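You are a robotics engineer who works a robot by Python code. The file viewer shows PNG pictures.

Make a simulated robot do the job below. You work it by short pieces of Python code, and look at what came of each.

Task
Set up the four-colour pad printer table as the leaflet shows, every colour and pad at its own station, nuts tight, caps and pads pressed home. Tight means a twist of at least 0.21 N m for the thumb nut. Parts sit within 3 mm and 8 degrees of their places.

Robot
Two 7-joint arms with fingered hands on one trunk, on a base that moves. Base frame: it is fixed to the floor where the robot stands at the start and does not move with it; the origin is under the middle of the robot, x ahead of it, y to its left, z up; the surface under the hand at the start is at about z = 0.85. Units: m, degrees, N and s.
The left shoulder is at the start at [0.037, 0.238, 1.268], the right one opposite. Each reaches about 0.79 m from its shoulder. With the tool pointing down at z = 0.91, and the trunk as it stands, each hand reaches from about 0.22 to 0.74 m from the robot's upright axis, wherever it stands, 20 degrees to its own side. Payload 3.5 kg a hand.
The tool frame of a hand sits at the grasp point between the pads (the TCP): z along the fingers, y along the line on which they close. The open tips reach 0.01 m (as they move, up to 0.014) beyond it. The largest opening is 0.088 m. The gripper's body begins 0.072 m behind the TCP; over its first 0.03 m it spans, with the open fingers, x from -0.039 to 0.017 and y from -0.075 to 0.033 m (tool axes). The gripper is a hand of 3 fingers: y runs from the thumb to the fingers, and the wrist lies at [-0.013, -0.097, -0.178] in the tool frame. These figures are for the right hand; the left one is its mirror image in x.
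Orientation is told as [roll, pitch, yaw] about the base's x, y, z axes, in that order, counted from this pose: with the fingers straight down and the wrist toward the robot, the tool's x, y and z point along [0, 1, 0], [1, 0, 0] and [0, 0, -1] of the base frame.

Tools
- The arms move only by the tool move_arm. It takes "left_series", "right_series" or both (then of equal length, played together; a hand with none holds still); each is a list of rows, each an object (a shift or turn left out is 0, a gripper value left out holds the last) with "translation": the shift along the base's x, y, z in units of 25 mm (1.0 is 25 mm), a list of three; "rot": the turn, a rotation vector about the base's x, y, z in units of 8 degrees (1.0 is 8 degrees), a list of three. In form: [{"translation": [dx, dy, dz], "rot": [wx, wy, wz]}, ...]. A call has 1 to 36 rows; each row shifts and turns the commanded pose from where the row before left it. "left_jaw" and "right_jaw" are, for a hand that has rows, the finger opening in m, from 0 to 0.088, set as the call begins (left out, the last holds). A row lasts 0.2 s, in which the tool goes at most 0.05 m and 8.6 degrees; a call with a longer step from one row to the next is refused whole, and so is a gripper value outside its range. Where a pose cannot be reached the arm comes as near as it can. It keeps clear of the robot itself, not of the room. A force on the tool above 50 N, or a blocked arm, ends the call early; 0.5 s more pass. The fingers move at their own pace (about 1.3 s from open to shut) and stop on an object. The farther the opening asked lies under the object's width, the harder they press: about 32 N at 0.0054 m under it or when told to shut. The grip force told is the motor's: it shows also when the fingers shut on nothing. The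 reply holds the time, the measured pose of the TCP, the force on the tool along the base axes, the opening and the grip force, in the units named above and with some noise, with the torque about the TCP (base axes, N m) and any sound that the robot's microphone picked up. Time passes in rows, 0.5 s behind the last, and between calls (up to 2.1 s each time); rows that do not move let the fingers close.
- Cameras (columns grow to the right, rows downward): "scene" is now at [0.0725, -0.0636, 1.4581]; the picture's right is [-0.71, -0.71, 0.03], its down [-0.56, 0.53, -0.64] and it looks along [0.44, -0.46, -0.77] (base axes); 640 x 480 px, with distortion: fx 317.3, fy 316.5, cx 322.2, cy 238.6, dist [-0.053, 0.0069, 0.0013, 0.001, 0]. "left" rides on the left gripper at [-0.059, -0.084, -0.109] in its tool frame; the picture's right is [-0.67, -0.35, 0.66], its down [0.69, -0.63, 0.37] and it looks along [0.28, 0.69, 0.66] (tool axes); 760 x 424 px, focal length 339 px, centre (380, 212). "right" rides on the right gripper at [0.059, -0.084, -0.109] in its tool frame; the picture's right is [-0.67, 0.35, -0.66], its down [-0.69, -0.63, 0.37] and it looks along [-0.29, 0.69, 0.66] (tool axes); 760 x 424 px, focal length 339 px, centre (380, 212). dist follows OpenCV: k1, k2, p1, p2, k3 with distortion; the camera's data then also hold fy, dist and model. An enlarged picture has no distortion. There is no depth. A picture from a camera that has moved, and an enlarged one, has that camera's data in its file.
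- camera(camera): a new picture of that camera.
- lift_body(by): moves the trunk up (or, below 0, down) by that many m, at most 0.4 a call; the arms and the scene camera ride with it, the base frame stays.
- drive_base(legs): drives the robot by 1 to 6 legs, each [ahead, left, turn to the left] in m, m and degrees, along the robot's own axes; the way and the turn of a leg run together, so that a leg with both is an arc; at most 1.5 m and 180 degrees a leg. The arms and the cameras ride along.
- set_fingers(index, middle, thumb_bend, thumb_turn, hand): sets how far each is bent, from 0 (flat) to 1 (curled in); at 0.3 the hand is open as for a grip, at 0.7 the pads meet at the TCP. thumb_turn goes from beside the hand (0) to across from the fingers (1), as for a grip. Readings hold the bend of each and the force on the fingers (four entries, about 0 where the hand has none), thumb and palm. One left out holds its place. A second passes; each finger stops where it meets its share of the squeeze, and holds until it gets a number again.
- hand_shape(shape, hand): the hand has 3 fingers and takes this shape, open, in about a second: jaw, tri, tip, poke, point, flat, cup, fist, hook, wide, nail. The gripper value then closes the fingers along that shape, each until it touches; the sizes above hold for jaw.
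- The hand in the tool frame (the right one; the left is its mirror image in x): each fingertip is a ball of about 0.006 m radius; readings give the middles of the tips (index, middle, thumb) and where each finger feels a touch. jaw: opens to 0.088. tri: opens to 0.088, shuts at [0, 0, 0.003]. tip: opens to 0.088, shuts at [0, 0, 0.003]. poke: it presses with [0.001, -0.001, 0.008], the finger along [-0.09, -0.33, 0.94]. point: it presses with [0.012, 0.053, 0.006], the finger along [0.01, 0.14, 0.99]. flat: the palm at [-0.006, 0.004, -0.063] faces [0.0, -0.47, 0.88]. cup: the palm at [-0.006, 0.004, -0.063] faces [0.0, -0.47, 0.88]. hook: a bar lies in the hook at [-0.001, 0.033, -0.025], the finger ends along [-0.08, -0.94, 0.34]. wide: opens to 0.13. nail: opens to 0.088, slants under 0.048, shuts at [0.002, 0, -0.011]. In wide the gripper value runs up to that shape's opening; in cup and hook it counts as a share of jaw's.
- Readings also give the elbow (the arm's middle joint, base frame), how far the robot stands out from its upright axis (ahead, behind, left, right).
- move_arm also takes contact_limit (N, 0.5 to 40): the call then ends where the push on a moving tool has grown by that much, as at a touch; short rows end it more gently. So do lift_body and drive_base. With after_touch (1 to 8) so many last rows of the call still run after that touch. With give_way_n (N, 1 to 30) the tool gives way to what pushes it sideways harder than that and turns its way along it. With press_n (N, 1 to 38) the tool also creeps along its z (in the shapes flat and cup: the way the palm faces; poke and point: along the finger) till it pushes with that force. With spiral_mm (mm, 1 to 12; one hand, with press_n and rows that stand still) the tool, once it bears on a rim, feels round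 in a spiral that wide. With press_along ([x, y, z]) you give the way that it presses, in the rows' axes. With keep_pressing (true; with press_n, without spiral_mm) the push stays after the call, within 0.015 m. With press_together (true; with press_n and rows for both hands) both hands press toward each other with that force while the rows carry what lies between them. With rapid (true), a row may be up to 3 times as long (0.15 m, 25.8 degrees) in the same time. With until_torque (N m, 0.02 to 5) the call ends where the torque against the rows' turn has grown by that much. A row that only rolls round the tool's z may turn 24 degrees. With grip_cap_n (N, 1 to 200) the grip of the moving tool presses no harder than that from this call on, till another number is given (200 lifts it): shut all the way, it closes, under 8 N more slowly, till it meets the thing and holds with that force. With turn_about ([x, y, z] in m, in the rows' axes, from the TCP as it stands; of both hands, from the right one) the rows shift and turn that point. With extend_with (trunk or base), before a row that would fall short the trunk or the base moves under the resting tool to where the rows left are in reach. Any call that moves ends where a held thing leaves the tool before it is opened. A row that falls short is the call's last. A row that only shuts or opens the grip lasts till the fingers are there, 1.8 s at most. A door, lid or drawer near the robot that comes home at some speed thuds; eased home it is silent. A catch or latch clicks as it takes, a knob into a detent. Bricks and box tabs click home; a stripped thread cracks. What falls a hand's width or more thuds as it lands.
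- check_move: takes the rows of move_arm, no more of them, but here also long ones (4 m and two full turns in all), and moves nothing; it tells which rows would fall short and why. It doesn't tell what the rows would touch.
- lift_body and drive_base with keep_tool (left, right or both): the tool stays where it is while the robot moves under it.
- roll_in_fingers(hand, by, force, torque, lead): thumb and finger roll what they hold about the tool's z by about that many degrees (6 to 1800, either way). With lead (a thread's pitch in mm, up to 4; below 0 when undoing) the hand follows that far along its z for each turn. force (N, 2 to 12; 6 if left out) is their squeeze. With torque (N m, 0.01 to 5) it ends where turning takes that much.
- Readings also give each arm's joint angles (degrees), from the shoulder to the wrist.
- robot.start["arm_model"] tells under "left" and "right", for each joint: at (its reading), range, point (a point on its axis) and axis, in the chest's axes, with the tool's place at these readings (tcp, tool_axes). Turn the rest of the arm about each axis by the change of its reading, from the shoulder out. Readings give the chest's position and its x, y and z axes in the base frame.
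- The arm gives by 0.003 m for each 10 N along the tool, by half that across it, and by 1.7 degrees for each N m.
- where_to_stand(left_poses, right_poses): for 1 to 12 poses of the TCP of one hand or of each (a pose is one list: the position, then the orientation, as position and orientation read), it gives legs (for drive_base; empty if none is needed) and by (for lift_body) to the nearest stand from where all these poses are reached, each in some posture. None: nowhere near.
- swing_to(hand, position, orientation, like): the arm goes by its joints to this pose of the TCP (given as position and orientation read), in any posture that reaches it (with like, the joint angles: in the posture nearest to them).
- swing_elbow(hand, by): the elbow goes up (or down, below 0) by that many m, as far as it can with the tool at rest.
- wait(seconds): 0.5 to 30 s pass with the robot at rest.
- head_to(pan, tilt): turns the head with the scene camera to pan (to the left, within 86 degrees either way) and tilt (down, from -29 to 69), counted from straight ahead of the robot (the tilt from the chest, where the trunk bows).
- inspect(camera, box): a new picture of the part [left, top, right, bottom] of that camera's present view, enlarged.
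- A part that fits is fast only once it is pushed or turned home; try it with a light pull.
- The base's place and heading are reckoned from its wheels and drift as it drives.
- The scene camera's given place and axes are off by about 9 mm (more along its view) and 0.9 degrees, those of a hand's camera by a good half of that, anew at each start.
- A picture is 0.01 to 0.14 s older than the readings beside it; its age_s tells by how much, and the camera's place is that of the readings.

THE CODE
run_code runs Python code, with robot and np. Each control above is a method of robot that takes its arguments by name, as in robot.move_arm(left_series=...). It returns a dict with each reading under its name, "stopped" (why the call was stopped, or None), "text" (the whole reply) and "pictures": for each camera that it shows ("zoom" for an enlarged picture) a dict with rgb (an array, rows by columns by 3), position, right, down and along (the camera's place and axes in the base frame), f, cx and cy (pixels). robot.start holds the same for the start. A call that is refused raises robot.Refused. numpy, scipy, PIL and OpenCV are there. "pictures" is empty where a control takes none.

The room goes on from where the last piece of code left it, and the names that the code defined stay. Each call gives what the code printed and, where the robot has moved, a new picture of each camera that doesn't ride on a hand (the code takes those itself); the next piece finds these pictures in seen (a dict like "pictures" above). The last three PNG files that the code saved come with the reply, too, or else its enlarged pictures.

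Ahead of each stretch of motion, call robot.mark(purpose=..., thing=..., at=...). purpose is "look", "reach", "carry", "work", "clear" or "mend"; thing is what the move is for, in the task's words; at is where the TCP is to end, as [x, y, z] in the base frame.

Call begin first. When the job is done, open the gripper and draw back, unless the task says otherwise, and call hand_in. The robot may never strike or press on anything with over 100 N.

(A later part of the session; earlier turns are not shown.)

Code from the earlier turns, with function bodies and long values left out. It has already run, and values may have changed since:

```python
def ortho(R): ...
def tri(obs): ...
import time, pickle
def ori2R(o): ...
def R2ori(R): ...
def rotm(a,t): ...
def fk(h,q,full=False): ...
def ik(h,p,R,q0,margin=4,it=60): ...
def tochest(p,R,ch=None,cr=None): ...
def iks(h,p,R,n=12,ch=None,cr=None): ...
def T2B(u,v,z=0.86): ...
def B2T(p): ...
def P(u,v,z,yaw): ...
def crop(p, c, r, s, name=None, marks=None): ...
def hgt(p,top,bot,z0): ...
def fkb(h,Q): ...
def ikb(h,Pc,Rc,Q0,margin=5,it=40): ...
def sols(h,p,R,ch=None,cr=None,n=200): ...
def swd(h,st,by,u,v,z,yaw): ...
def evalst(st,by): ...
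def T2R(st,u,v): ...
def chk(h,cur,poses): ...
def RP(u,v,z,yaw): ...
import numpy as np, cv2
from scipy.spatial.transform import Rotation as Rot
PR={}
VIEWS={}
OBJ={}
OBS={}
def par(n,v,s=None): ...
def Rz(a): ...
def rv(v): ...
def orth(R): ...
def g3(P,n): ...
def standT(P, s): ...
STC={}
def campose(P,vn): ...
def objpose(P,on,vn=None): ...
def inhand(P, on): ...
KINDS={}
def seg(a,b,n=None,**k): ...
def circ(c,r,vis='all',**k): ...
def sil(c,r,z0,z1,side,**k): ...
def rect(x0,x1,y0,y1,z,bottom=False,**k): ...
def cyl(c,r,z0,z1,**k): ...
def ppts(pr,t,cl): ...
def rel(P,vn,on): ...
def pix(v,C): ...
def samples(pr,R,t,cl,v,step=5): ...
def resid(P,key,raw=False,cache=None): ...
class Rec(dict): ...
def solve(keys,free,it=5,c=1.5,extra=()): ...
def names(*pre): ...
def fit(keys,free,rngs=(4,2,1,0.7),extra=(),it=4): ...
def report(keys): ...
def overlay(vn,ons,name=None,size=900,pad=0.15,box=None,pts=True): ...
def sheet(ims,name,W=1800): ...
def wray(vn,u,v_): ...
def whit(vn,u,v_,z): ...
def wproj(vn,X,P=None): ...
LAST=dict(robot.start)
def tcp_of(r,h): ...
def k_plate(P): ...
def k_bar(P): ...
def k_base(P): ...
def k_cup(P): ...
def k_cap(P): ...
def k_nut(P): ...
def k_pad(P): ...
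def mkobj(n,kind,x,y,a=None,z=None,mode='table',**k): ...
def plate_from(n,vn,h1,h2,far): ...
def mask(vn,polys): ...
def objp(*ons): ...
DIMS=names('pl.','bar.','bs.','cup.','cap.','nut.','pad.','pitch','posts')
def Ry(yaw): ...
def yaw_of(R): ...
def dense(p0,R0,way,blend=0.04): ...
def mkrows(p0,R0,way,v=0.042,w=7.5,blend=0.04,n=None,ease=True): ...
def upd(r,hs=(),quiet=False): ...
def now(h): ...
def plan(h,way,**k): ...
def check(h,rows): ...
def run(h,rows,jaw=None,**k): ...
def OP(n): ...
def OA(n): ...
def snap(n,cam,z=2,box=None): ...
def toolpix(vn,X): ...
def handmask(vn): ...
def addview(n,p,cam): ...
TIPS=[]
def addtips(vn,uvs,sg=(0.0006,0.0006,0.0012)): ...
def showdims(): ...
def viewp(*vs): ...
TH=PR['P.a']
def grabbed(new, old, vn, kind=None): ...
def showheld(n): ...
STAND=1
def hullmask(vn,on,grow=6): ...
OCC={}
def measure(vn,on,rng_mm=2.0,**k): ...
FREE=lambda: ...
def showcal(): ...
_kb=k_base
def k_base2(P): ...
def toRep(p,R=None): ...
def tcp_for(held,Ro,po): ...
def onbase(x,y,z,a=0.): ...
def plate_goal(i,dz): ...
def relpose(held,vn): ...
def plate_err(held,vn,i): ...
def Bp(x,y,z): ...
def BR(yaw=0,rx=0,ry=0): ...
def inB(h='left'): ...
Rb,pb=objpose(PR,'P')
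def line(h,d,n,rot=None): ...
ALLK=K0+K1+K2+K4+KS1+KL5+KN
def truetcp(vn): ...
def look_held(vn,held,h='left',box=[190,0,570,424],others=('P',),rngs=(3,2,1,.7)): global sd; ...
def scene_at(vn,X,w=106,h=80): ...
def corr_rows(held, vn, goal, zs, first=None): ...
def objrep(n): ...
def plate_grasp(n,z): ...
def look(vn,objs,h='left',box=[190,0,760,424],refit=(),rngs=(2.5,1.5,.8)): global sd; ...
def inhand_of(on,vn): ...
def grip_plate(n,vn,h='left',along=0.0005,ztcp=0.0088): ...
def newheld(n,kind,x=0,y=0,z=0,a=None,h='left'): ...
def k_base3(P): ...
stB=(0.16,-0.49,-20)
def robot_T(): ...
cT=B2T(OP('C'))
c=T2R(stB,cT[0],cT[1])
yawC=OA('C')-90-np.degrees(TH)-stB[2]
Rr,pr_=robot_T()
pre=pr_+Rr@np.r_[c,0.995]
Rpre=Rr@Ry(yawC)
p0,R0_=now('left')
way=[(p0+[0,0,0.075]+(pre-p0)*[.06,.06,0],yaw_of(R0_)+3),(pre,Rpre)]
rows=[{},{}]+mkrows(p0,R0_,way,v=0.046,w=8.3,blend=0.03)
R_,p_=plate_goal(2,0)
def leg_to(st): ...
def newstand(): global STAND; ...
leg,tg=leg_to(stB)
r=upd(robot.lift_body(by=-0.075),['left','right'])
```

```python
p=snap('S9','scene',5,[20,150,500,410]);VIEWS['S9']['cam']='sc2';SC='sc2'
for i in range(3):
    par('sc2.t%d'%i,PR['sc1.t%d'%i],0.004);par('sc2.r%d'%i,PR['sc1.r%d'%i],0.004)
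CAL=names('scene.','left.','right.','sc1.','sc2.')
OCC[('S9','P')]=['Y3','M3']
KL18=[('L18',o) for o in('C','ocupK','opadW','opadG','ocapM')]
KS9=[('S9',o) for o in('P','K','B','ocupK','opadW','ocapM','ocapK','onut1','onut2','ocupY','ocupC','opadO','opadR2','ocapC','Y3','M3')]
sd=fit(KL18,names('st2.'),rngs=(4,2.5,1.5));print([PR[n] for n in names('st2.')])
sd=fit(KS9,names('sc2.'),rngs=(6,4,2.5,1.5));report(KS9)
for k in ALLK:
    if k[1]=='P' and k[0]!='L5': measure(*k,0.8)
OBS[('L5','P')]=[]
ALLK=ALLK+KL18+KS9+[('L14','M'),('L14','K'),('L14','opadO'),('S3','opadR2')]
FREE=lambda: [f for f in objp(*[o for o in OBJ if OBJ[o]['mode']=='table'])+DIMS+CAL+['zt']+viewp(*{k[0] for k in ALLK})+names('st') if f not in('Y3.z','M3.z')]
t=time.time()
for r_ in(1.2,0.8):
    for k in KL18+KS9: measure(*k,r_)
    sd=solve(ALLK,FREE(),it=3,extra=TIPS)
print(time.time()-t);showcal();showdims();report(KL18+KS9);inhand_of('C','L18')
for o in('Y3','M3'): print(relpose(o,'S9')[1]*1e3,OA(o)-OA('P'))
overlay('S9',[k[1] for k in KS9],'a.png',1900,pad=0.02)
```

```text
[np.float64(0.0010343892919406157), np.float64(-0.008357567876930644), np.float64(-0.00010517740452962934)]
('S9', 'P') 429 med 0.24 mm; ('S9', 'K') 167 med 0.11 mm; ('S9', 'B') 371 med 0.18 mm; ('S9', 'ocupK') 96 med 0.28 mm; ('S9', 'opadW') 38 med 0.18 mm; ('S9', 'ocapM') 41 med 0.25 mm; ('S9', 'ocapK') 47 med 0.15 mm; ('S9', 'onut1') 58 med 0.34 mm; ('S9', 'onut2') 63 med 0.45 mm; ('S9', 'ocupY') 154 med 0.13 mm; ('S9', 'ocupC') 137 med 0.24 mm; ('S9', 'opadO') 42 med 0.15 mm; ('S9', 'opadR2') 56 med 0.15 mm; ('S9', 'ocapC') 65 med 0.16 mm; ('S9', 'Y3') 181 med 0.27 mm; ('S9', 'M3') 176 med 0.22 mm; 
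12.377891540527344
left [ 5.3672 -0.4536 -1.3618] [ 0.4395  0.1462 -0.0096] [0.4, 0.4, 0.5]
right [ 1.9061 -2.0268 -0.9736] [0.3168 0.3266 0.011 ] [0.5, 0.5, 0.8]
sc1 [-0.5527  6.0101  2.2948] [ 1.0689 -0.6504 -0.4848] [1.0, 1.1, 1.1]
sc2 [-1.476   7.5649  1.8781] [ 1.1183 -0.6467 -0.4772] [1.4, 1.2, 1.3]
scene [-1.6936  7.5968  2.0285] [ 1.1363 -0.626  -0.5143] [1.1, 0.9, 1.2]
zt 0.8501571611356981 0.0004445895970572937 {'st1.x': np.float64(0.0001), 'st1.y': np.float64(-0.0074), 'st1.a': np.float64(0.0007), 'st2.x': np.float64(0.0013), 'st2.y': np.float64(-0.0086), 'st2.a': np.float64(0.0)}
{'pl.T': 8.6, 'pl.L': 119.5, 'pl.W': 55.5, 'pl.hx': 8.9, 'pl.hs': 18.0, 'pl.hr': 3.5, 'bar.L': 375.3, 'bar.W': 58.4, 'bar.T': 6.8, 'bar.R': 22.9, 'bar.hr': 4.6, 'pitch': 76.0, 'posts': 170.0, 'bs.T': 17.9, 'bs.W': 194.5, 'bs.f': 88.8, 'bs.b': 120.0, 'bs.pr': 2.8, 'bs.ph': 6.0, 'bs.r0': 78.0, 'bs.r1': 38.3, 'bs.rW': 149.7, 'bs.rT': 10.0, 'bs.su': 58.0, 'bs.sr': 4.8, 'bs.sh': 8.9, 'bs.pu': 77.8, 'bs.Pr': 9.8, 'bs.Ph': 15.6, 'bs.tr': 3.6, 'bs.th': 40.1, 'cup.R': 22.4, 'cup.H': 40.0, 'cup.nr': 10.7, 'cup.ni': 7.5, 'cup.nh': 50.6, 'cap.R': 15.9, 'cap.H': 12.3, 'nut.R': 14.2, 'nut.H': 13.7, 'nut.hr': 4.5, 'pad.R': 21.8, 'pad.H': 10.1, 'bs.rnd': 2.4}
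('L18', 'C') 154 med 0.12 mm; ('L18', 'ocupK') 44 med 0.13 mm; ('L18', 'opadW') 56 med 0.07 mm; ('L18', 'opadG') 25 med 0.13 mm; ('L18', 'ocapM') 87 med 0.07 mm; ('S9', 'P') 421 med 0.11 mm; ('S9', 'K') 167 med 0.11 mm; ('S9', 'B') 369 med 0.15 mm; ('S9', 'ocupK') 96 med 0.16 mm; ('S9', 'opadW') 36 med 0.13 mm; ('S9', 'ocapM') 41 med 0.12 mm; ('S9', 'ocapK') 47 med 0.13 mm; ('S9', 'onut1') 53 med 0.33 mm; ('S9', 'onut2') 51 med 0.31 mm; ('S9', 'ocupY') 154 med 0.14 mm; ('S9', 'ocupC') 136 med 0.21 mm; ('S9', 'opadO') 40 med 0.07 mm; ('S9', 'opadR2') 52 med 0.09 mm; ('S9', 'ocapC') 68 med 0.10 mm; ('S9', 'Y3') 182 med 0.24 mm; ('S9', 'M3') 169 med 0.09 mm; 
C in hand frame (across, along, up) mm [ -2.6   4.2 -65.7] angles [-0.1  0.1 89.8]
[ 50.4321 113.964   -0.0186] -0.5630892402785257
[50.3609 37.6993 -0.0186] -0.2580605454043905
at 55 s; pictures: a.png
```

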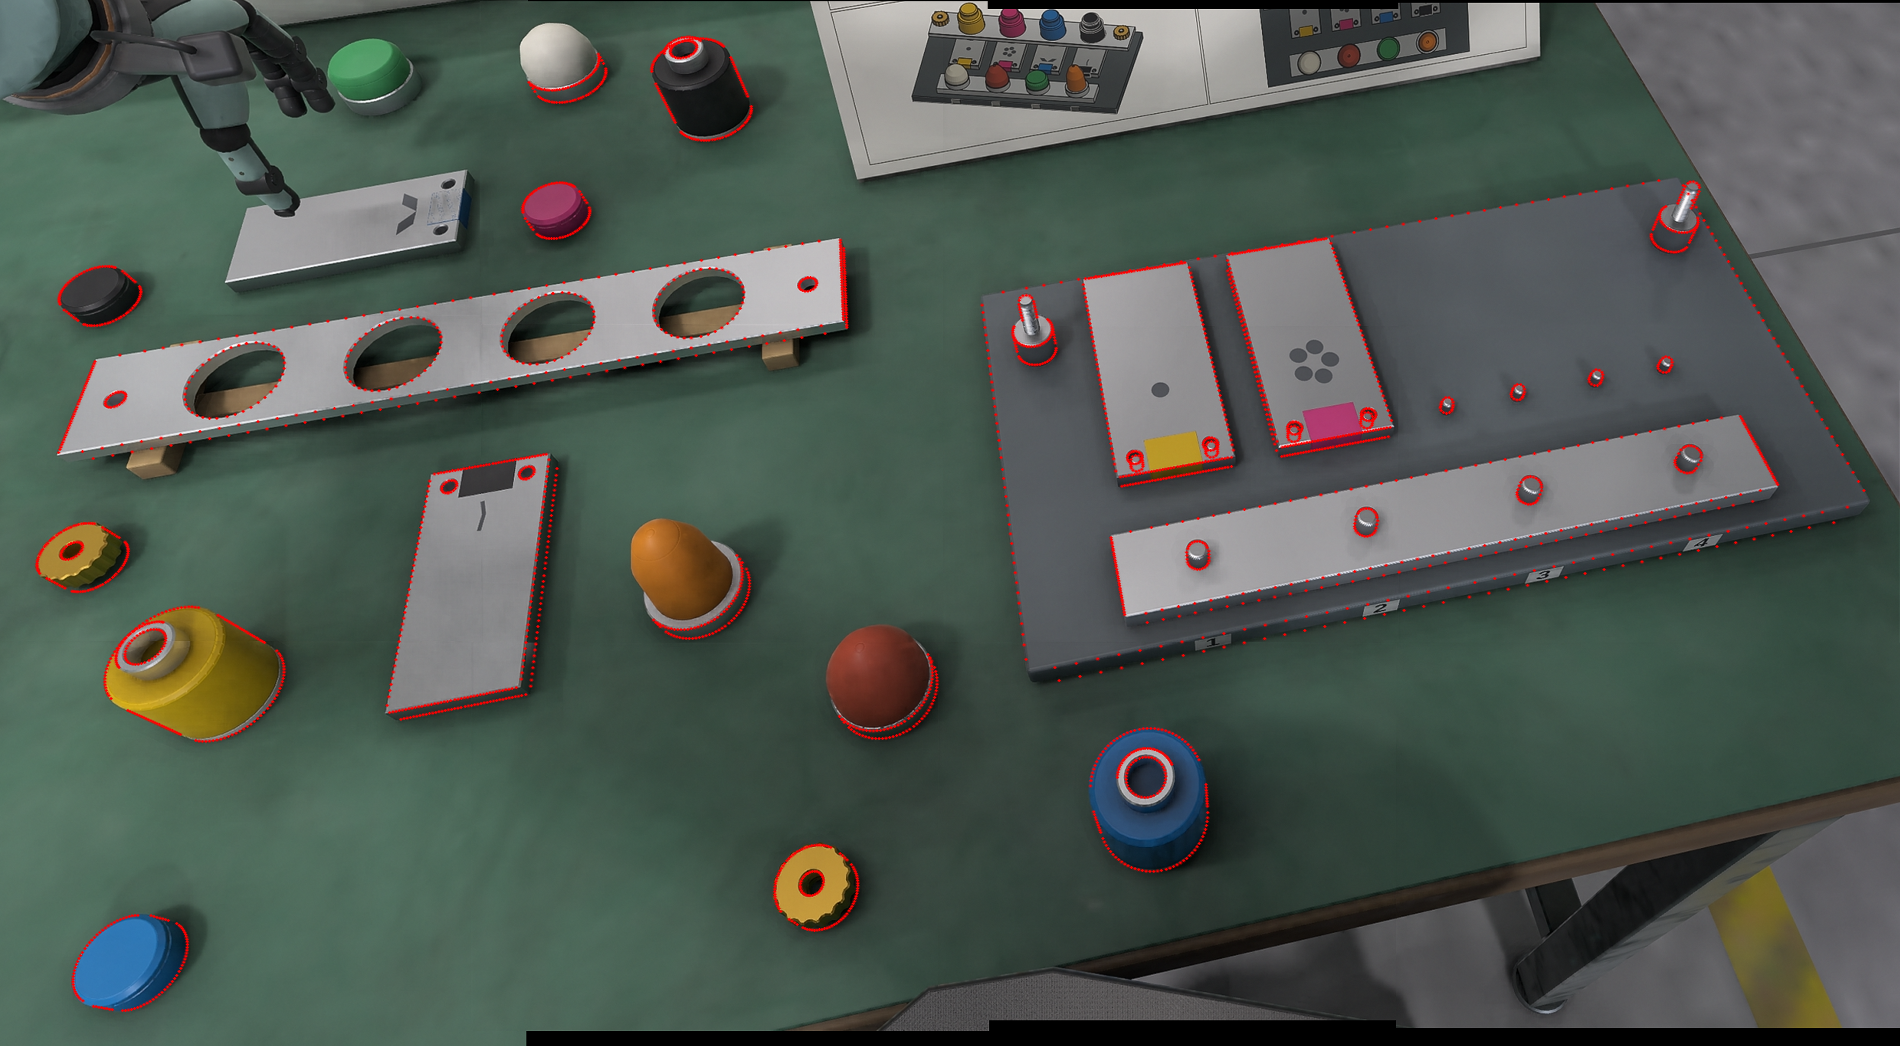

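```python
def reach_plate(n,vn,h='left',along=0.0003,ztcp=0.0088,jaw=0.067):
    pt,Rt=truetcp(vn);p,a=objrep(n);R=Ry(a-90);g=np.r_[(p-R@[along,0,0])[:2],PR['zt']+ztcp]
    rows=mkrows(pt,Rt,[(g+[0,0,0.02],R),(g+[0,0,0.002],R)],v=0.022,blend=0.01)+line(h,[0,0,-0.002],1)
    run(h,rows,jaw=jaw);print(inB(h))
    run(h,[{}]*2,jaw=0.0,press_n=6,grip_cap_n=200);print(inB(h),LAST.get(h+'_touch'))
reach_plate('C','L18')
newheld('Ch','plate',0,0.0005,-0.009,np.pi/2)
look_held('L19','Ch',others=('opadW','ocapM'))
overlay('L19',['Ch','opadW'],'a.png',800,box=(0,0,760,848))
pg,Rg=tcp_for('Ch',*plate_goal(3,0.014))
p0,R0_=now('left');y0,y1=yaw_of(R0_),yaw_of(Rg);b0=inB()[0]
way=[(Bp(b0[0]-8,b0[1]-6,82),y0+(y1-y0)*0.05),(Bp(105,290,92),y0+(y1-y0)*0.5),(Bp(53,-28,76),y0+(y1-y0)*0.96),(pg,Rg)]
rows=mkrows(p0,R0_,way,v=0.048,w=8.3,blend=0.03);check('left',rows+line('left',[0,0,-0.014],1))
print(Rb.T@(whit('S9',*((np.array([857,180])/1900*(VIEWS['S9']['rgb'].shape[1]-0))),PR['zt'])-pb))
```

```text
t 56.9 stopped None ['left_touch: [-, [0.0084, 0.0399, 0.0101], -]', "left joints allow a turn about the tool's z of: [70.0, -120.0]"] chest [-0.027, -0.508, 1.1856]
  left [0.7209, -0.4094, 0.8593] [-0.2, -0.4, -19.0] F [-0.3, -0.3, 0.1] T [-0.03, -0.08, 0.01] w 0.0659 grip 0.1 
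    q [23.1, 79.1, -31.9, 80.1, 72.3, -47.4, 50.2] elbow [0.4134, -0.1953, 1.1242] 
    tips [[-0.0048, 0.0387, 0.0033], [0.009, 0.0393, 0.0027], [-0.0003, -0.0406, 0.0017]] [0.1, 1.3, 0.0, 0.0, 0.1, 0.0]
(array([253.7, 539.5,   8. ]), array([-0. , -0.2,  2.2]))
t 58.5 stopped None ['left_mean force: [-1.28, 1.5, 5.59]', 'left_touch: [[-0.0055, 0.0279, 0.0045], [0.0092, 0.0277, 0.0033], [0.0, -0.0287, 0.0034]]', 'right_mean force: [-0.57, -0.25, -0.32]', "left joints allow a turn about the tool's z of: [70.0, -120.0]"] chest [-0.0282, -0.5082, 1.1851]
  left [0.7211, -0.4093, 0.8591] [-0.3, -0.3, -19.0] F [0.3, 0.9, 6.7] T [-0.02, 0.07, 0.06] w 0.0421 grip 32.1 
    q [23.3, 78.8, -32.0, 79.6, 72.5, -47.5, 49.9] elbow [0.4105, -0.1955, 1.1226] 
    tips [[-0.0046, 0.0308, 0.0034], [0.0085, 0.0308, 0.0034], [0.0001, -0.0305, 0.0032]] [23.5, 11.5, 0.0, 0.0, 34.8, 0.0]
(array([253.9, 539.6,   7.8]), array([-0.1, -0.2,  2.3])) [[-0.0055, 0.0279, 0.0045], [0.0092, 0.0277, 0.0033], [0.0, -0.0287, 0.0034]]
Ch xyz mm [-0.27 -0.98 -8.18] rx,ry,a [-0.56  0.34 89.24] sd [0.73, 0.32, 0.68]
 view corr [-0.1568 -0.635  -0.2388] [ 0.118  -0.0149 -0.0315]
('L19', 'Ch') 131 med 0.12 mm; ('L19', 'opadW') 67 med 0.12 mm; 
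18 rows: every row is in reach
[0.2396 0.2648 0.0005]
at 59 s; pictures: scene, a.png
```

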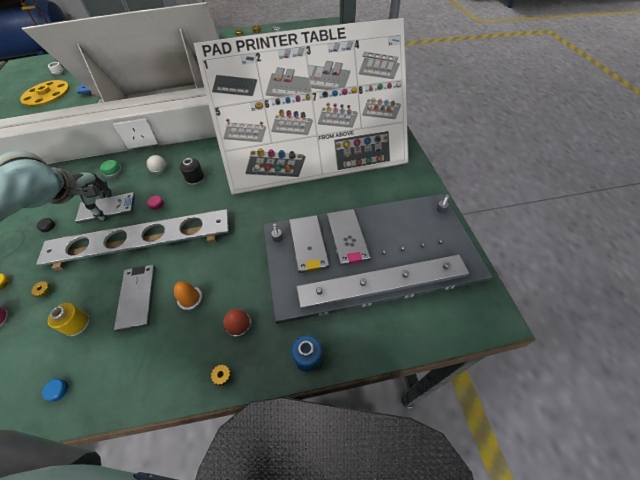

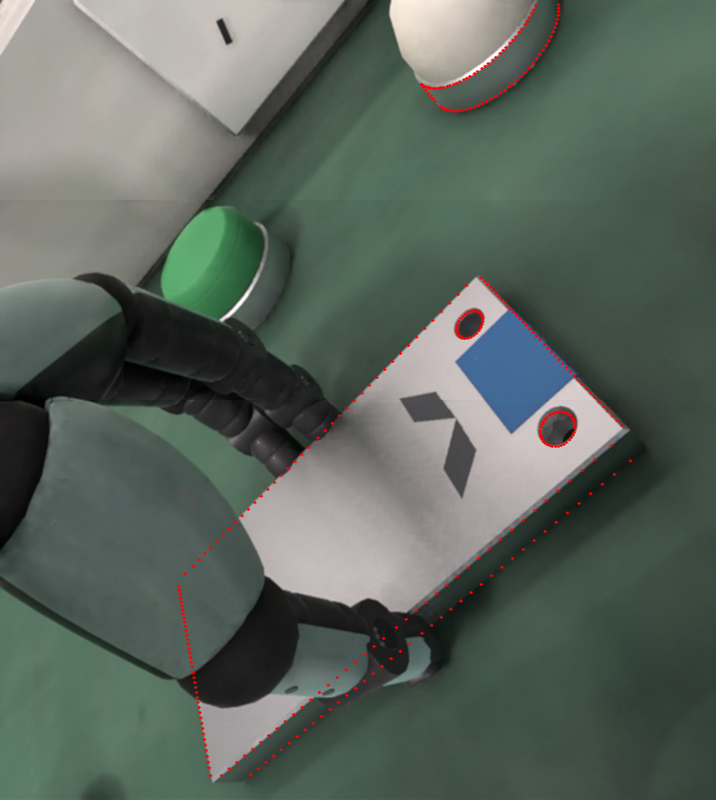

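```python
robot.mark(purpose='carry',thing='blue plate',at=[float(a) for a in pg-[0,0,0.014]])
run('left',rows);print(inB(),LAST.get('left_touch'))
OCC[('L20','P')]=['Y3','M3']
look_held('L20','Ch',rngs=(4,3,2,1,.7));plate_err('Ch','L20',3)
overlay('L20',['P','Ch'],'a.png',1000,box=(0,0,760,848))
```

```text
t 63.1 stopped None ['left_touch: [[-0.0043, 0.0276, 0.0027], [0.0095, 0.0287, 0.0033], [0.0, -0.0286, 0.0028]]', "left joints allow a turn about the tool's z of: [70.0, -120.0]"] chest [-0.0261, -0.5121, 1.1853]
  left [0.3232, -0.875, 0.8893] [0.5, -0.2, -110.8] F [0.5, 0.2, -4.9] T [-0.01, -0.01, -0.01] w 0.0401 grip 31.9 
    q [62.4, 25.0, -54.0, 83.5, 84.5, -70.4, 9.8] elbow [0.4044, -0.5029, 1.053] 
    tips [[-0.0047, 0.0307, 0.003], [0.0085, 0.0308, 0.0034], [0.0001, -0.0305, 0.0032]] [20.0, 11.5, 0.0, 0.0, 31.6, 0.0]
(array([ 53.3, -39.2,  40.1]), array([  0.5,   0. , -89.5])) [[-0.0043, 0.0276, 0.0027], [0.0095, 0.0287, 0.0033], [0.0, -0.0286, 0.0028]]
Ch xyz mm [-0.08 -1.41 -9.94] rx,ry,a [-0.66 -0.23 91.  ] sd [0.6, 0.22, 0.55]
 view corr [ 1.1678 -0.4618 -0.5914] [0.0789 0.1781 0.0492]
('L20', 'Ch') 147 med 0.05 mm; ('L20', 'P') 172 med 0.11 mm; 
 hole 1 mm [-1.01 -1.77 11.93]
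 hole -1 mm [-0.19 -1.76 12.02]
 angles [-0.14  0.22  1.3 ]
at 63 s; pictures: scene, a.png
```

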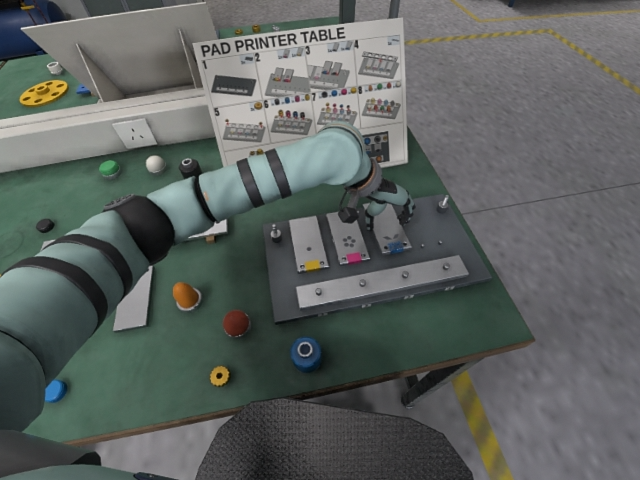

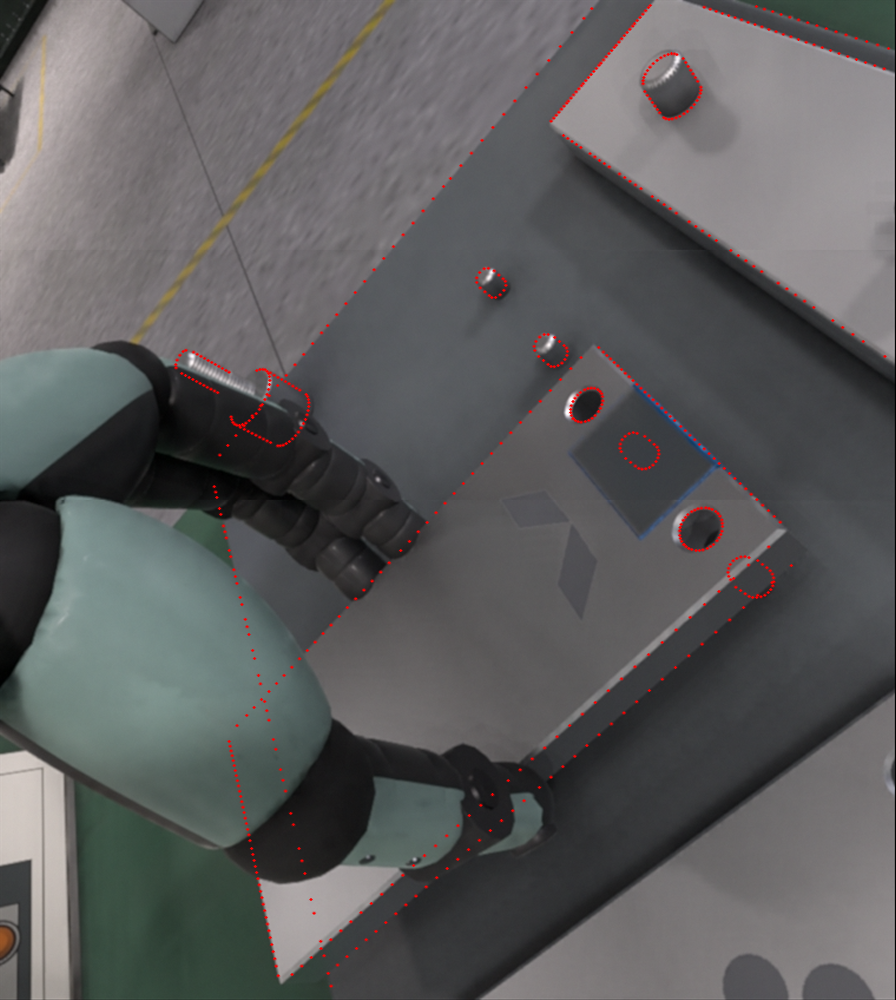

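```python
rows,d=corr_rows('Ch','L20',plate_goal(3,0),[-0.002,-0.003,-0.0035,-0.003,-0.0015])
run('left',rows,contact_limit=10);print(inB(),LAST.get('left_touch'))
OCC[('L21','P')]=['Y3','M3']
look_held('L21','Ch');plate_err('Ch','L21',3)
overlay('L21',['P','Ch'],'a.png',900,box=(250,200,760,600))
```

```text
shift [  0.75   0.33 -11.77] turn [ 0.06 -0.25 -1.3 ]
t 64.6 stopped None ['left_touch: [[-0.0034, 0.028, 0.0029], [0.0092, 0.0274, 0.004], [-0.0001, -0.0282, 0.0032]]', "left joints allow a turn about the tool's z of: [70.0, -120.0]"] chest [-0.0281, -0.5116, 1.1868]
  left [0.3239, -0.8764, 0.878] [1.0, -0.3, -111.8] F [-0.9, 1.0, -2.2] T [-0.01, -0.01, 0.02] w 0.0402 grip 31.2 
    q [61.4, 24.4, -54.3, 82.1, 83.9, -69.0, 6.8] elbow [0.4035, -0.5007, 1.0456] 
    tips [[-0.0047, 0.0307, 0.003], [0.0093, 0.0308, 0.0037], [0.0001, -0.0305, 0.0032]] [20.6, 11.8, 0.0, 0.0, 32.7, 0.1]
(array([ 53. , -39.4,  28.1]), array([  1. ,  -0.1, -90.6])) [[-0.0034, 0.028, 0.0029], [0.0092, 0.0274, 0.004], [-0.0001, -0.0282, 0.0032]]
Ch xyz mm [ 0.22 -1.02 -9.81] rx,ry,a [-0.86  0.04 90.05] sd [0.65, 0.24, 0.58]
 view corr [ 1.2576 -0.1721 -0.612 ] [0.0236 0.1876 0.0579]
('L21', 'Ch') 130 med 0.06 mm; ('L21', 'P') 148 med 0.10 mm; 
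 hole 1 mm [-0.03 -0.14 -0.3 ]
 hole -1 mm [-0.43 -0.14 -0.35]
 angles [ 0.08 -0.06 -0.65]
at 65 s; pictures: scene, a.png
```

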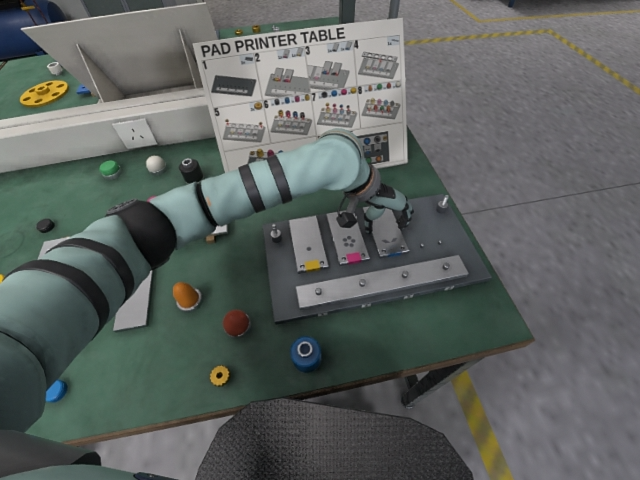

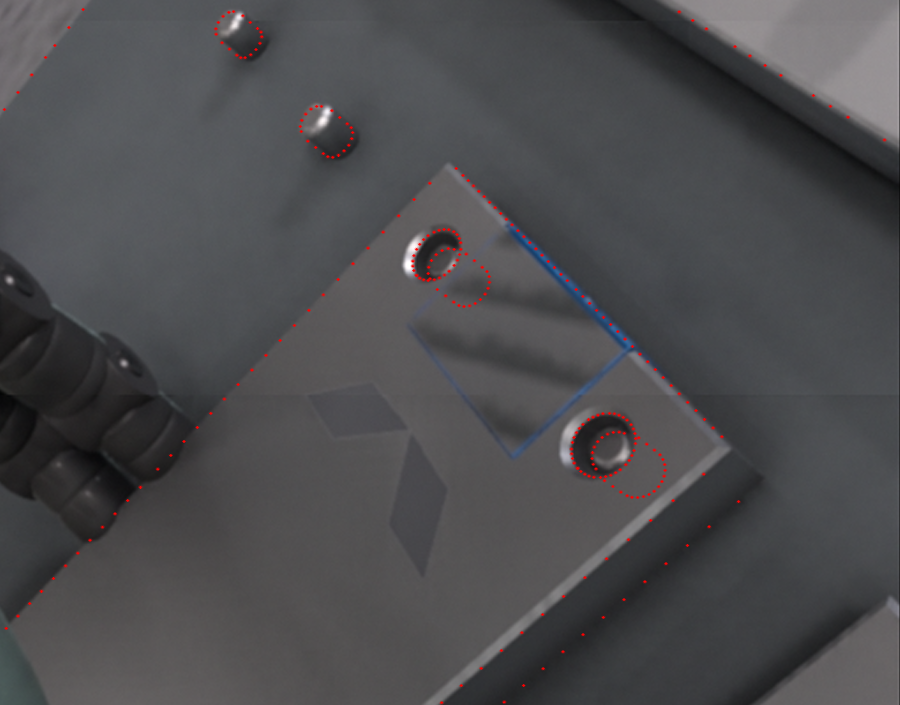

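```python
R_,p_=plate_goal(3,0);mkobj('C3','plate',p_[0],p_[1],PR['P.a'],PR['bs.T'])
def chest():
    return np.array(LAST['chest position']),ortho(np.array(LAST['chest axes']).T)
def wb(p): 
    Rs,ts=standT(PR,STAND);Rb,pb=objpose(PR,'P');return Rb.T@(Rs@np.array(p)+ts-pb)*1e3
pK,RK=plate_grasp('K',0.03);print(wb(pK),yaw_of(RK))
Q,E=sols('left',pK,RK,*chest());o=np.argsort(E[:,2]);print(len(Q))
for i in o[::max(1,len(o)//10)]: print('   ',np.round(Q[i]),np.round(E[i],2))
p0,R0_=now('left');y0,y1=yaw_of(R0_),yaw_of(RK);b0=inB()[0];bk=wb(pK)
way=[(Bp(b0[0],b0[1]+5,95),y0+3),(Bp(40,200,105),(y0+y1)/2),(Bp(bk[0],bk[1]-5,100),y1-5),(pK,RK)]
rows=[{},{}]+mkrows(p0,R0_,way,v=0.048,w=8.4,blend=0.03);print(robot.check_move(left_series=rows)['text'])
big=lambda pts:(lambda P:[{'translation':list(map(float,(P[i+1][0]-P[i][0])/.025)),'rot':[0,0,float((P[i+1][1]-P[i][1])/8)]} for i in range(len(P)-1)])([(p0,y0)]+pts)
pts=[(w[0],w[1] if np.isscalar(w[1]) else y1) for w in way]+[(pK-[0,0,0.021],y1),(Bp(bk[0],bk[1]-5,90),y1-10),(Bp(35,160,90),(y0+y1)/2),(Bp(51,-110,75),y0+5),(Bp(51,-114,27),y0)]
print(robot.check_move(left_series=big(pts))['text'])
```

```text
[ 13.8957 438.7781  30.    ] 68.92517649281905
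73
    [  16.  -11.   23.  127.   10. -159.  127.] [ 0.18 -0.44  0.89]
    [  17.  -12.   25.  127.    4. -154.  122.] [ 0.18 -0.45  0.9 ]
    [  18.  -15.   27.  127.   -4. -146.  113.] [ 0.17 -0.47  0.9 ]
    [  19.  -17.   29.  127.   -9. -142.  109.] [ 0.17 -0.48  0.91]
    [  31.   76.  -46.  128.  128. -159. -125.] [ 0.43 -0.22  1.12]
    [  32.   77.  -48.  128.  126. -156. -127.] [ 0.43 -0.22  1.12]
    [  58.   83.  -79.  129. -159.  128.  -52.] [ 0.45 -0.25  1.19]
    [  74.   83.  -99.  129. -150.  117.  -42.] [ 0.46 -0.27  1.22]
    [ 100.   77. -131.  128.  103.  -96. -149.] [ 0.46 -0.32  1.27]
    [ 107.   73. -140.  128.  102.  -89. -151.] [ 0.46 -0.34  1.29]
    [ 108.   72. -142.  128.  102.  -87. -151.] [ 0.46 -0.34  1.29]
left hand would fall short: row 17, 18, 19, 20, 21, 22, 23, 24, 25, 26, 27 (row 17: joint 7 at its end (1 is at the shoulder); short by 0.007 m and 3.0 degrees; another posture of the arm reaches the last pose; with extend_with the robot looks for a place from which the rows are in reach)
left fingertips at the last pose, as now bent (base frame): [[0.475, -0.388, 0.875], [0.463, -0.383, 0.874], [0.448, -0.444, 0.875]]
left hand would fall short: row 3, 4, 5, 6, 7 (row 3: joint 7 at its end (1 is at the shoulder); short by 0.184 m and 67.0 degrees; another posture of the arm reaches the last pose; with extend_with the robot looks for a place from which the rows are in reach)
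left fingertips at the last pose, as now bent (base frame): [[0.28, -0.971, 0.873], [0.292, -0.976, 0.872], [0.307, -0.915, 0.872]]
at 65 s; pictures: scene
```

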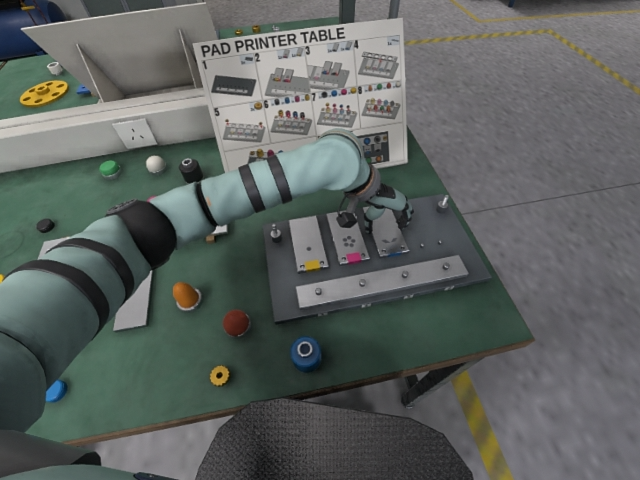

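```python
def chain(h,pts,start=None):
    p,R=now(h) if start is None else start;rows=[]
    for q,y in pts:
        Rq=Ry(y) if np.isscalar(y) else y
        rows.append({'translation':[float(a) for a in(np.array(q)-p)/.025],'rot':[float(a) for a in np.degrees(Rot.from_matrix(Rq@R.T).as_rotvec())/8]});p,R=np.array(q),Rq
    return robot.check_move(**{h+'_series':rows})['text'].split('\n')[0]
def By(y): return yaw_of(BR(y))
print('cupC',wb(toRep(OP('ocupC'))[0]),'nut2',wb(toRep(OP('onut2'))[0]),'cupY',wb(toRep(OP('ocupY'))[0]))
for F,yF in(((-146,20),-10),((-146,30),-20),((-146,-30),-20)):
    print(F,yF)
    print(' L',chain('left',[(Bp(53,-35,90),By(-90)),(Bp(14,438,95),By(-90)),(Bp(14,438,9),By(-90)),(Bp(14,438,90),By(-90)),(Bp(-100,200,90),By(-45)),(Bp(*F,70),By(yF)),(Bp(*F,9),By(yF)),(Bp(*F,90),By(yF)),(Bp(60,300,100),By(0)),(Bp(146,452,20),By(0))]))
    print(' R',chain('right',[(Bp(F[0],F[1]-100,110),By(yF)),(Bp(*F,70),By(yF)),(Bp(*F,9),By(yF)),(Bp(*F,75),By(yF)),(Bp(51,-114,80),By(90)),(Bp(51,-114,27),By(90))]))
    for h in('left','right'):
        Q,E=sols(h,Bp(*F,9),BR(yF),*chest());o=np.argsort(E[:,2]);print(h,len(Q))
        for i in o[::max(1,len(o)//4)]: print('   ',np.round(Q[i]),np.round(wb(E[i])))
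```

```text
cupC [-152.493  152.457    0.   ] nut2 [-154.7259  286.8045    0.    ] cupY [-16.9355 542.0779   0.    ]
(-146, 20) -10
 L left hand would fall short: row 5, 6, 7, 8, 9 (row 5: joint 1, 4 at its end (1 is at the shoulder); short by 0.114 m and 20.0 degrees; another posture of the arm reaches the last pose; with extend_with the robot looks for a place from which the rows are in reach)
 R right hand would fall short: row 1, 2, 3, 4, 5, 6 (row 1: joint 4 at its end (1 is at the shoulder); short by 0.22 m and 9.0 degrees; another posture of the arm reaches the last pose; with extend_with the robot looks for a place from which the rows are in reach)
left 61
    [  13.  -10.  -58.  113.   17. -139.  109.] [-269.  298.   45.]
    [   3.  -16.  -55.  113.   -2. -126.   91.] [-323.  288.   51.]
    [  25.   -3.  -63.  114.   44. -157.  136.] [-202.  302.   55.]
    [ 106.    3. -110.  114. -155.  103.  -59.] [-48. 169. 364.]
    [ 145.  -18. -126.  113. -118.   50.  -20.] [-212.   96.  469.]
right 68
    [  -0.    6.  -42.  137.   21. -118.   65.] [-467.  -68.   32.]
    [ -13.  -10.  -37.  136.    7. -106.   39.] [-495.   29.   48.]
    [  24.   27.  -59.  138.  131.  129. -166.] [-378. -203.   74.]
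    [  94.   30. -117.  138.   57. -102.  166.] [-162. -203.  343.]
(-146, 30) -20
 L left hand would fall short: row 5, 6, 7, 8, 9 (row 5: joint 1, 4 at its end (1 is at the shoulder); short by 0.114 m and 20.0 degrees; another posture of the arm reaches the last pose; with extend_with the robot looks for a place from which the rows are in reach)
 R right hand would fall short: row 1, 2, 3, 4, 5, 6 (row 1: joint 4 at its end (1 is at the shoulder); short by 0.233 m and 0.0 degrees; another posture of the arm reaches the last pose; with extend_with the robot looks for a place from which the rows are in reach)
left 74
    [  10.   -7.  -57.  119.   14. -130.   93.] [-275.  318.   39.]
    [   1.  -12.  -54.  118.    1. -120.   78.] [-322.  308.   44.]
    [  38.    8.  -70.  120.  110.  153. -166.] [-125.  320.   82.]
    [  64.   13.  -86.  120.   78. -143.  167.] [-34. 283. 180.]
    [ 130.   -7. -123.  119. -141.   70.  -33.] [-126.  124.  449.]
right 91
    [   3.    5.  -48.  134.   18. -126.   82.] [-452.  -67.   31.]
    [ -7.  -4. -44. 134. 109. 116. 167.] [-479.   -9.   37.]
    [  42.   29.  -74.  136.   63. -145.  147.] [-298. -223.  121.]
    [ 119.    8. -130.  134.   64.  -84. -166.] [-137.  -59.  431.]
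    [ 137.  -10. -138.  133. -159.   63.   -5.] [-174.   59.  466.]
(-146, -30) -20
 L left hand would fall short: row 5, 6, 7, 8, 9 (row 5: joint 1, 4 at its end (1 is at the shoulder); short by 0.114 m and 20.0 degrees; another posture of the arm reaches the last pose; with extend_with the robot looks for a place from which the rows are in reach)
 R right hand would fall short: row 1, 2, 3, 4, 5, 6 (row 1: joint 2, 4 at its end (1 is at the shoulder); short by 0.153 m and 2.0 degrees; another posture of the arm reaches the last pose; with extend_with the robot looks for a place from which the rows are in reach)
left 75
    [  16.  -15.  -56.  105.   12. -127.   95.] [-265.  269.   56.]
    [  21.  -12.  -58.  105.   20. -132.  103.] [-240.  272.   57.]
    [  49.    1.  -72.  106.  126.  145. -151.] [-107.  263.  115.]
    [ 102.    2. -106.  106. -159.   99.  -73.] [-48. 168. 346.]
    [ 143.  -18. -126.  105. -120.   48.  -32.] [-204.   95.  461.]
right 60
    [ -2.   6. -35. 138. 120. 118. 167.] [-476.  -70.   32.]
    [  -5.    2.  -33.  138.   17. -116.   61.] [-481.  -48.   33.]
    [ -17.  -18.  -28.  137.    3. -101.   32.] [-489.   64.   61.]
    [  18.   30.  -50.  139.  129.  130. -167.] [-411. -210.   72.]
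at 65 s; pictures: scene
```

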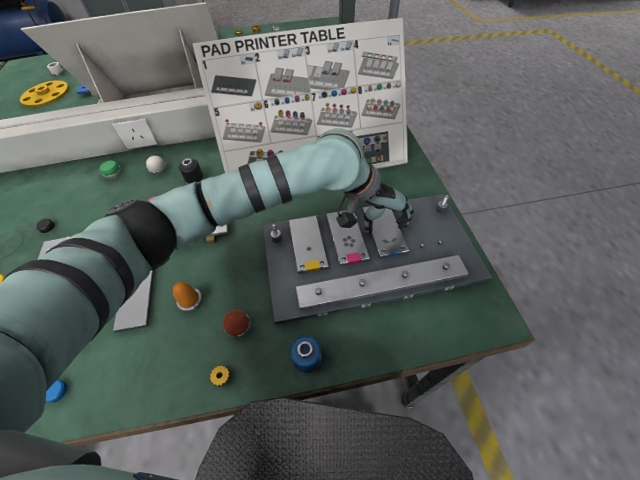

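```python
def chainy(h,pts,start=None,full=False):
    p,R=now(h) if start is None else start;y=yaw_of(R);rows=[]
    for q,yq in pts:
        rows.append({'translation':[float(a) for a in(np.array(q)-p)/.025],'rot':[0,0,float((yq-y)/8)]});p,y=np.array(q),yq
    t=robot.check_move(**{h+'_series':rows})['text'];return t if full else t.split('\n')[0]
Y0=By(0)
for mid in((40,300),(20,400),(60,200),(14,438)):
    pts=[(Bp(53,-35,90),Y0-90),(Bp(*mid,100),Y0-110),(Bp(14,438,90),Y0-180),(Bp(14,438,80),Y0-270),(Bp(14,438,9),Y0-270),(Bp(14,438,75),Y0-262),(Bp(20,400,85),Y0-180),(Bp(*mid,90),Y0-130),(Bp(51,-105,80),Y0-90),(Bp(51,-114,27),Y0-90)]
    print(mid,chainy('left',pts))
for yaw in(-135,-180,-225):
    Q,E=sols('left',Bp(14,438,60),BR(yaw),*chest());o=np.argsort(E[:,2]);print(yaw,len(Q))
    for i in o[::max(1,len(o)//6)]: print('   ',np.round(Q[i]),np.round(wb(E[i])))
for yG in(0,10):
    print('L',chainy('left',[(Bp(53,-35,90),Y0-90),(Bp(14,438,95),Y0-90),(Bp(14,438,9),Y0-90),(Bp(14,438,80),Y0-80),(Bp(52,270,80),Y0+yG),(Bp(52,270,9),Y0+yG),(Bp(52,270,80),Y0+yG),(Bp(146,452,20),Y0)]))
    print('R',chainy('right',[(Bp(0,-150,150),Y0+yG),(Bp(52,270,90),Y0+yG),(Bp(52,270,9),Y0+yG),(Bp(52,270,80),Y0+yG),(Bp(51,-114,80),Y0+90),(Bp(51,-114,27),Y0+90)]))
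```

```text
(40, 300) every row is in reach
(20, 400) every row is in reach
(60, 200) every row is in reach
(14, 438) every row is in reach
-135 115
    [   7.   54.   12.  105. -149.  153.   23.] [-164.  606.  162.]
    [   5.   66.    3.  105.  150. -129.  -48.] [-160.  634.  211.]
    [  86.    1.  114.  107.   18.  159. -102.] [-14. 233. 273.]
    [ 90.   3. 119. 107.  25. 146. -91.] [ -8. 234. 294.]
    [ 38.  98. -58. 107. -72.  83.  45.] [-119.  639.  374.]
    [  81.  100. -108.  107.  159.  -75.  -97.] [-103.  622.  409.]
    [-55. 140.  10. 100. -23.  66.  17.] [-70. 536. 472.]
-180 113
    [  73.  -13.   93.  106.   12.  159. -137.] [-67. 202. 206.]
    [  82.  -11.  104.  106.  -50. -139.  167.] [-55. 191. 243.]
    [  26.   77.  -28.  105.  159. -140.  -74.] [-99. 619. 271.]
    [  31.   81.  -36.  105.  156. -131.  -82.] [-93. 620. 293.]
    [106.   2. 135. 105. -91. -99. 155.] [-20. 204. 367.]
    [110.   8. 142. 105.  26.  91. -78.] [-13. 220. 396.]
    [ 110.   82. -142.  105.  -71.   84.    7.] [-41. 551. 447.]
-225 78
    [  37.   77.  -43.  115.  159. -159.  -89.] [-74. 603. 285.]
    [  42.   80.  -50.  115.  152. -149.  -97.] [-69. 602. 301.]
    [  48.   82.  -58.  116. -141.  141.  -33.] [-64. 599. 318.]
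    [106. -15. 132. 115. -98. -76. 111.] [-79. 140. 340.]
    [ 113.   -9.  142.  115.   35.   66. -103.] [-65. 153. 380.]
    [ 105.   80. -130.  115. -103.   97.  -13.] [-30. 541. 436.]
L every row is in reach
R right hand would fall short: row 2, 3, 4, 5 (row 2: the arm would meet the other arm; short by 0.281 m and 0.0 degrees; another posture of the arm reaches the last pose; with extend_with the robot looks for a place from which the rows are in reach)
L every row is in reach
R right hand would fall short: row 2, 3, 4, 5 (row 2: the arm would meet the other arm; short by 0.288 m and 0.0 degrees; another posture of the arm reaches the last pose; with extend_with the robot looks for a place from which the rows are in reach)
at 65 s; pictures: scene
```

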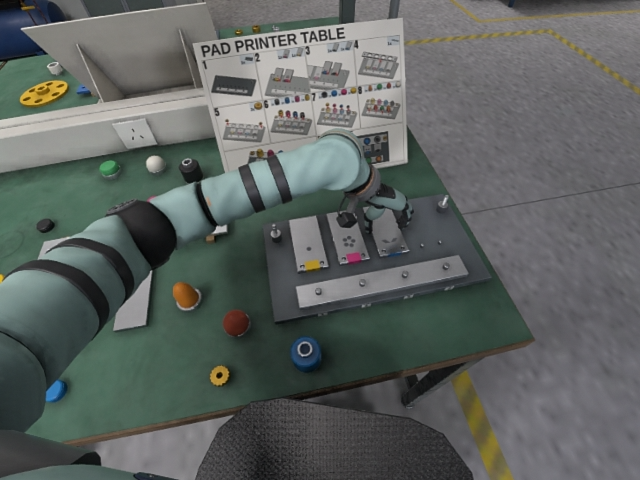

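```python
def waysplit(p0,y0,pts):
    # waypoints with unwrapped yaw, cut so that no leg turns over 80 degrees
    out=[];p,y=np.array(p0),y0
    for q,yq in pts:
        n=int(abs(yq-y)//80)+1
        for k in range(1,n+1): out.append((p+(np.array(q)-p)*k/n,y+(yq-y)*k/n))
        p,y=np.array(q),yq
    return out
p0,R0_=now('left');y0=yaw_of(R0_);yK=yaw_of(RK)-360;bk=wb(pK);print(y0,yK,Y0)
for f in(0.45,0.3,0.15):
    pts=[(Bp(52,-32,92),y0-3),(Bp(25,300,108),y0+(yK-y0)*f),(Bp(bk[0],bk[1],75),yK+18),(Bp(bk[0],bk[1],28),yK)]
    rows=[{},{}]+mkrows(p0,R0_,waysplit(p0,y0,pts),v=0.048,w=8.5,blend=0.03);print(f);check('left',rows)
    seq=pts+[(Bp(bk[0],bk[1],9),yK),(Bp(bk[0],bk[1],30),yK+15),(Bp(bk[0],bk[1]-15,88),yK+50),(Bp(25,300,90),y0+(yK-y0)*f),(Bp(50,-100,78),Y0-93),(Bp(51,-114,27),Y0-90)]
    print(chainy('left',seq))
```

```text
-111.69051444830114 -291.07482350718095 -21.117215341001458
0.45
26 rows: every row is in reach
every row is in reach
0.3
27 rows: every row is in reach
every row is in reach
0.15
30 rows: every row is in reach
every row is in reach
at 65 s; pictures: scene
```

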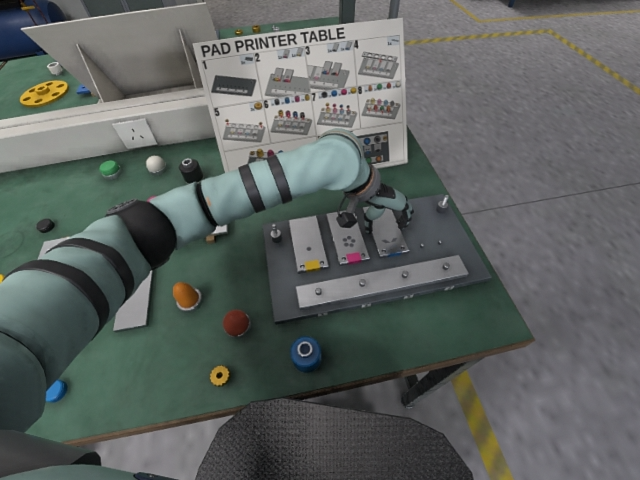

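```python
f=0.35
pts=[(Bp(52,-32,92),y0-3),(Bp(25,300,108),y0+(yK-y0)*f),(Bp(bk[0],bk[1],75),yK+18),(Bp(bk[0],bk[1],28),yK)]
robot.mark(purpose='clear',thing='blue plate',at=[float(a) for a in p0])
run('left',[{}],jaw=0.063)
rows=mkrows(p0,R0_,waysplit(p0,y0,pts),v=0.048,w=8.5,blend=0.03);check('left',rows)
robot.mark(purpose='reach',thing='black plate',at=[float(a) for a in Bp(bk[0],bk[1],9)])
run('left',rows,jaw=0.067);print(inB())
look('L22',['K','ocupY','ocapC','ocupM']);inhand_of('K','L22')
overlay('L22',['K','ocupY','ocapC','ocupM'],'a.png',1000,box=(0,0,1140,848))
```

```text
t 66.2 stopped None ['left_mean force: [-0.19, -0.02, 0.07]', 'right_mean force: [0.05, -0.04, 0.05]', "left joints allow a turn about the tool's z of: [70.0, -120.0]"] chest [-0.0279, -0.5113, 1.1867]
  left [0.3239, -0.8739, 0.8765] [1.0, -0.3, -111.8] F [0.5, 0.0, 0.3] T [0.0, -0.04, -0.04] w 0.0642 grip 0.2 
    q [61.4, 24.3, -54.3, 82.1, 83.8, -69.0, 6.8] elbow [0.4035, -0.5007, 1.0456] 
    tips [[-0.005, 0.0378, 0.0038], [0.0086, 0.0379, 0.0032], [0.0011, -0.0382, 0.0017]] [0.0, 0.0, 0.0, 0.0, 0.0, 0.1]
24 rows: every row is in reach
t 72.1 stopped None ["left joints allow a turn about the tool's z of: [30.0, -210.0]"] chest [-0.0277, -0.51, 1.1853]
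  left [0.4609, -0.4154, 0.8766] [-0.1, -0.4, 68.6] F [0.1, 0.3, -1.1] T [-0.04, 0.0, -0.03] w 0.0673 grip 0.1 
    q [43.9, 81.1, -62.7, 128.7, 117.4, -140.1, -135.5] elbow [0.4409, -0.2311, 1.1532] 
    tips [[-0.005, 0.0402, 0.0038], [0.0088, 0.0402, 0.0029], [-0.0007, -0.0401, 0.0015]] [0.0, 0.1, 0.1, 0.0, 0.1, 0.0]
(array([ 13.9, 440.5,  26.2]), array([-0. , -0.3, 89.9]))
 view corr [ 0.1268  0.1364 -0.1112] [-0.0036  0.0142  0.0178]
('L22', 'K') 149 med 0.22 mm; ('L22', 'ocupY') 4 med 0.19 mm; ('L22', 'ocupM') 79 med 0.24 mm; 
K in hand frame (across, along, up) mm [ -1.6   0.5 -26.1] angles [ 0.2 -0.  90.1]
at 72 s; pictures: scene, a.png
```

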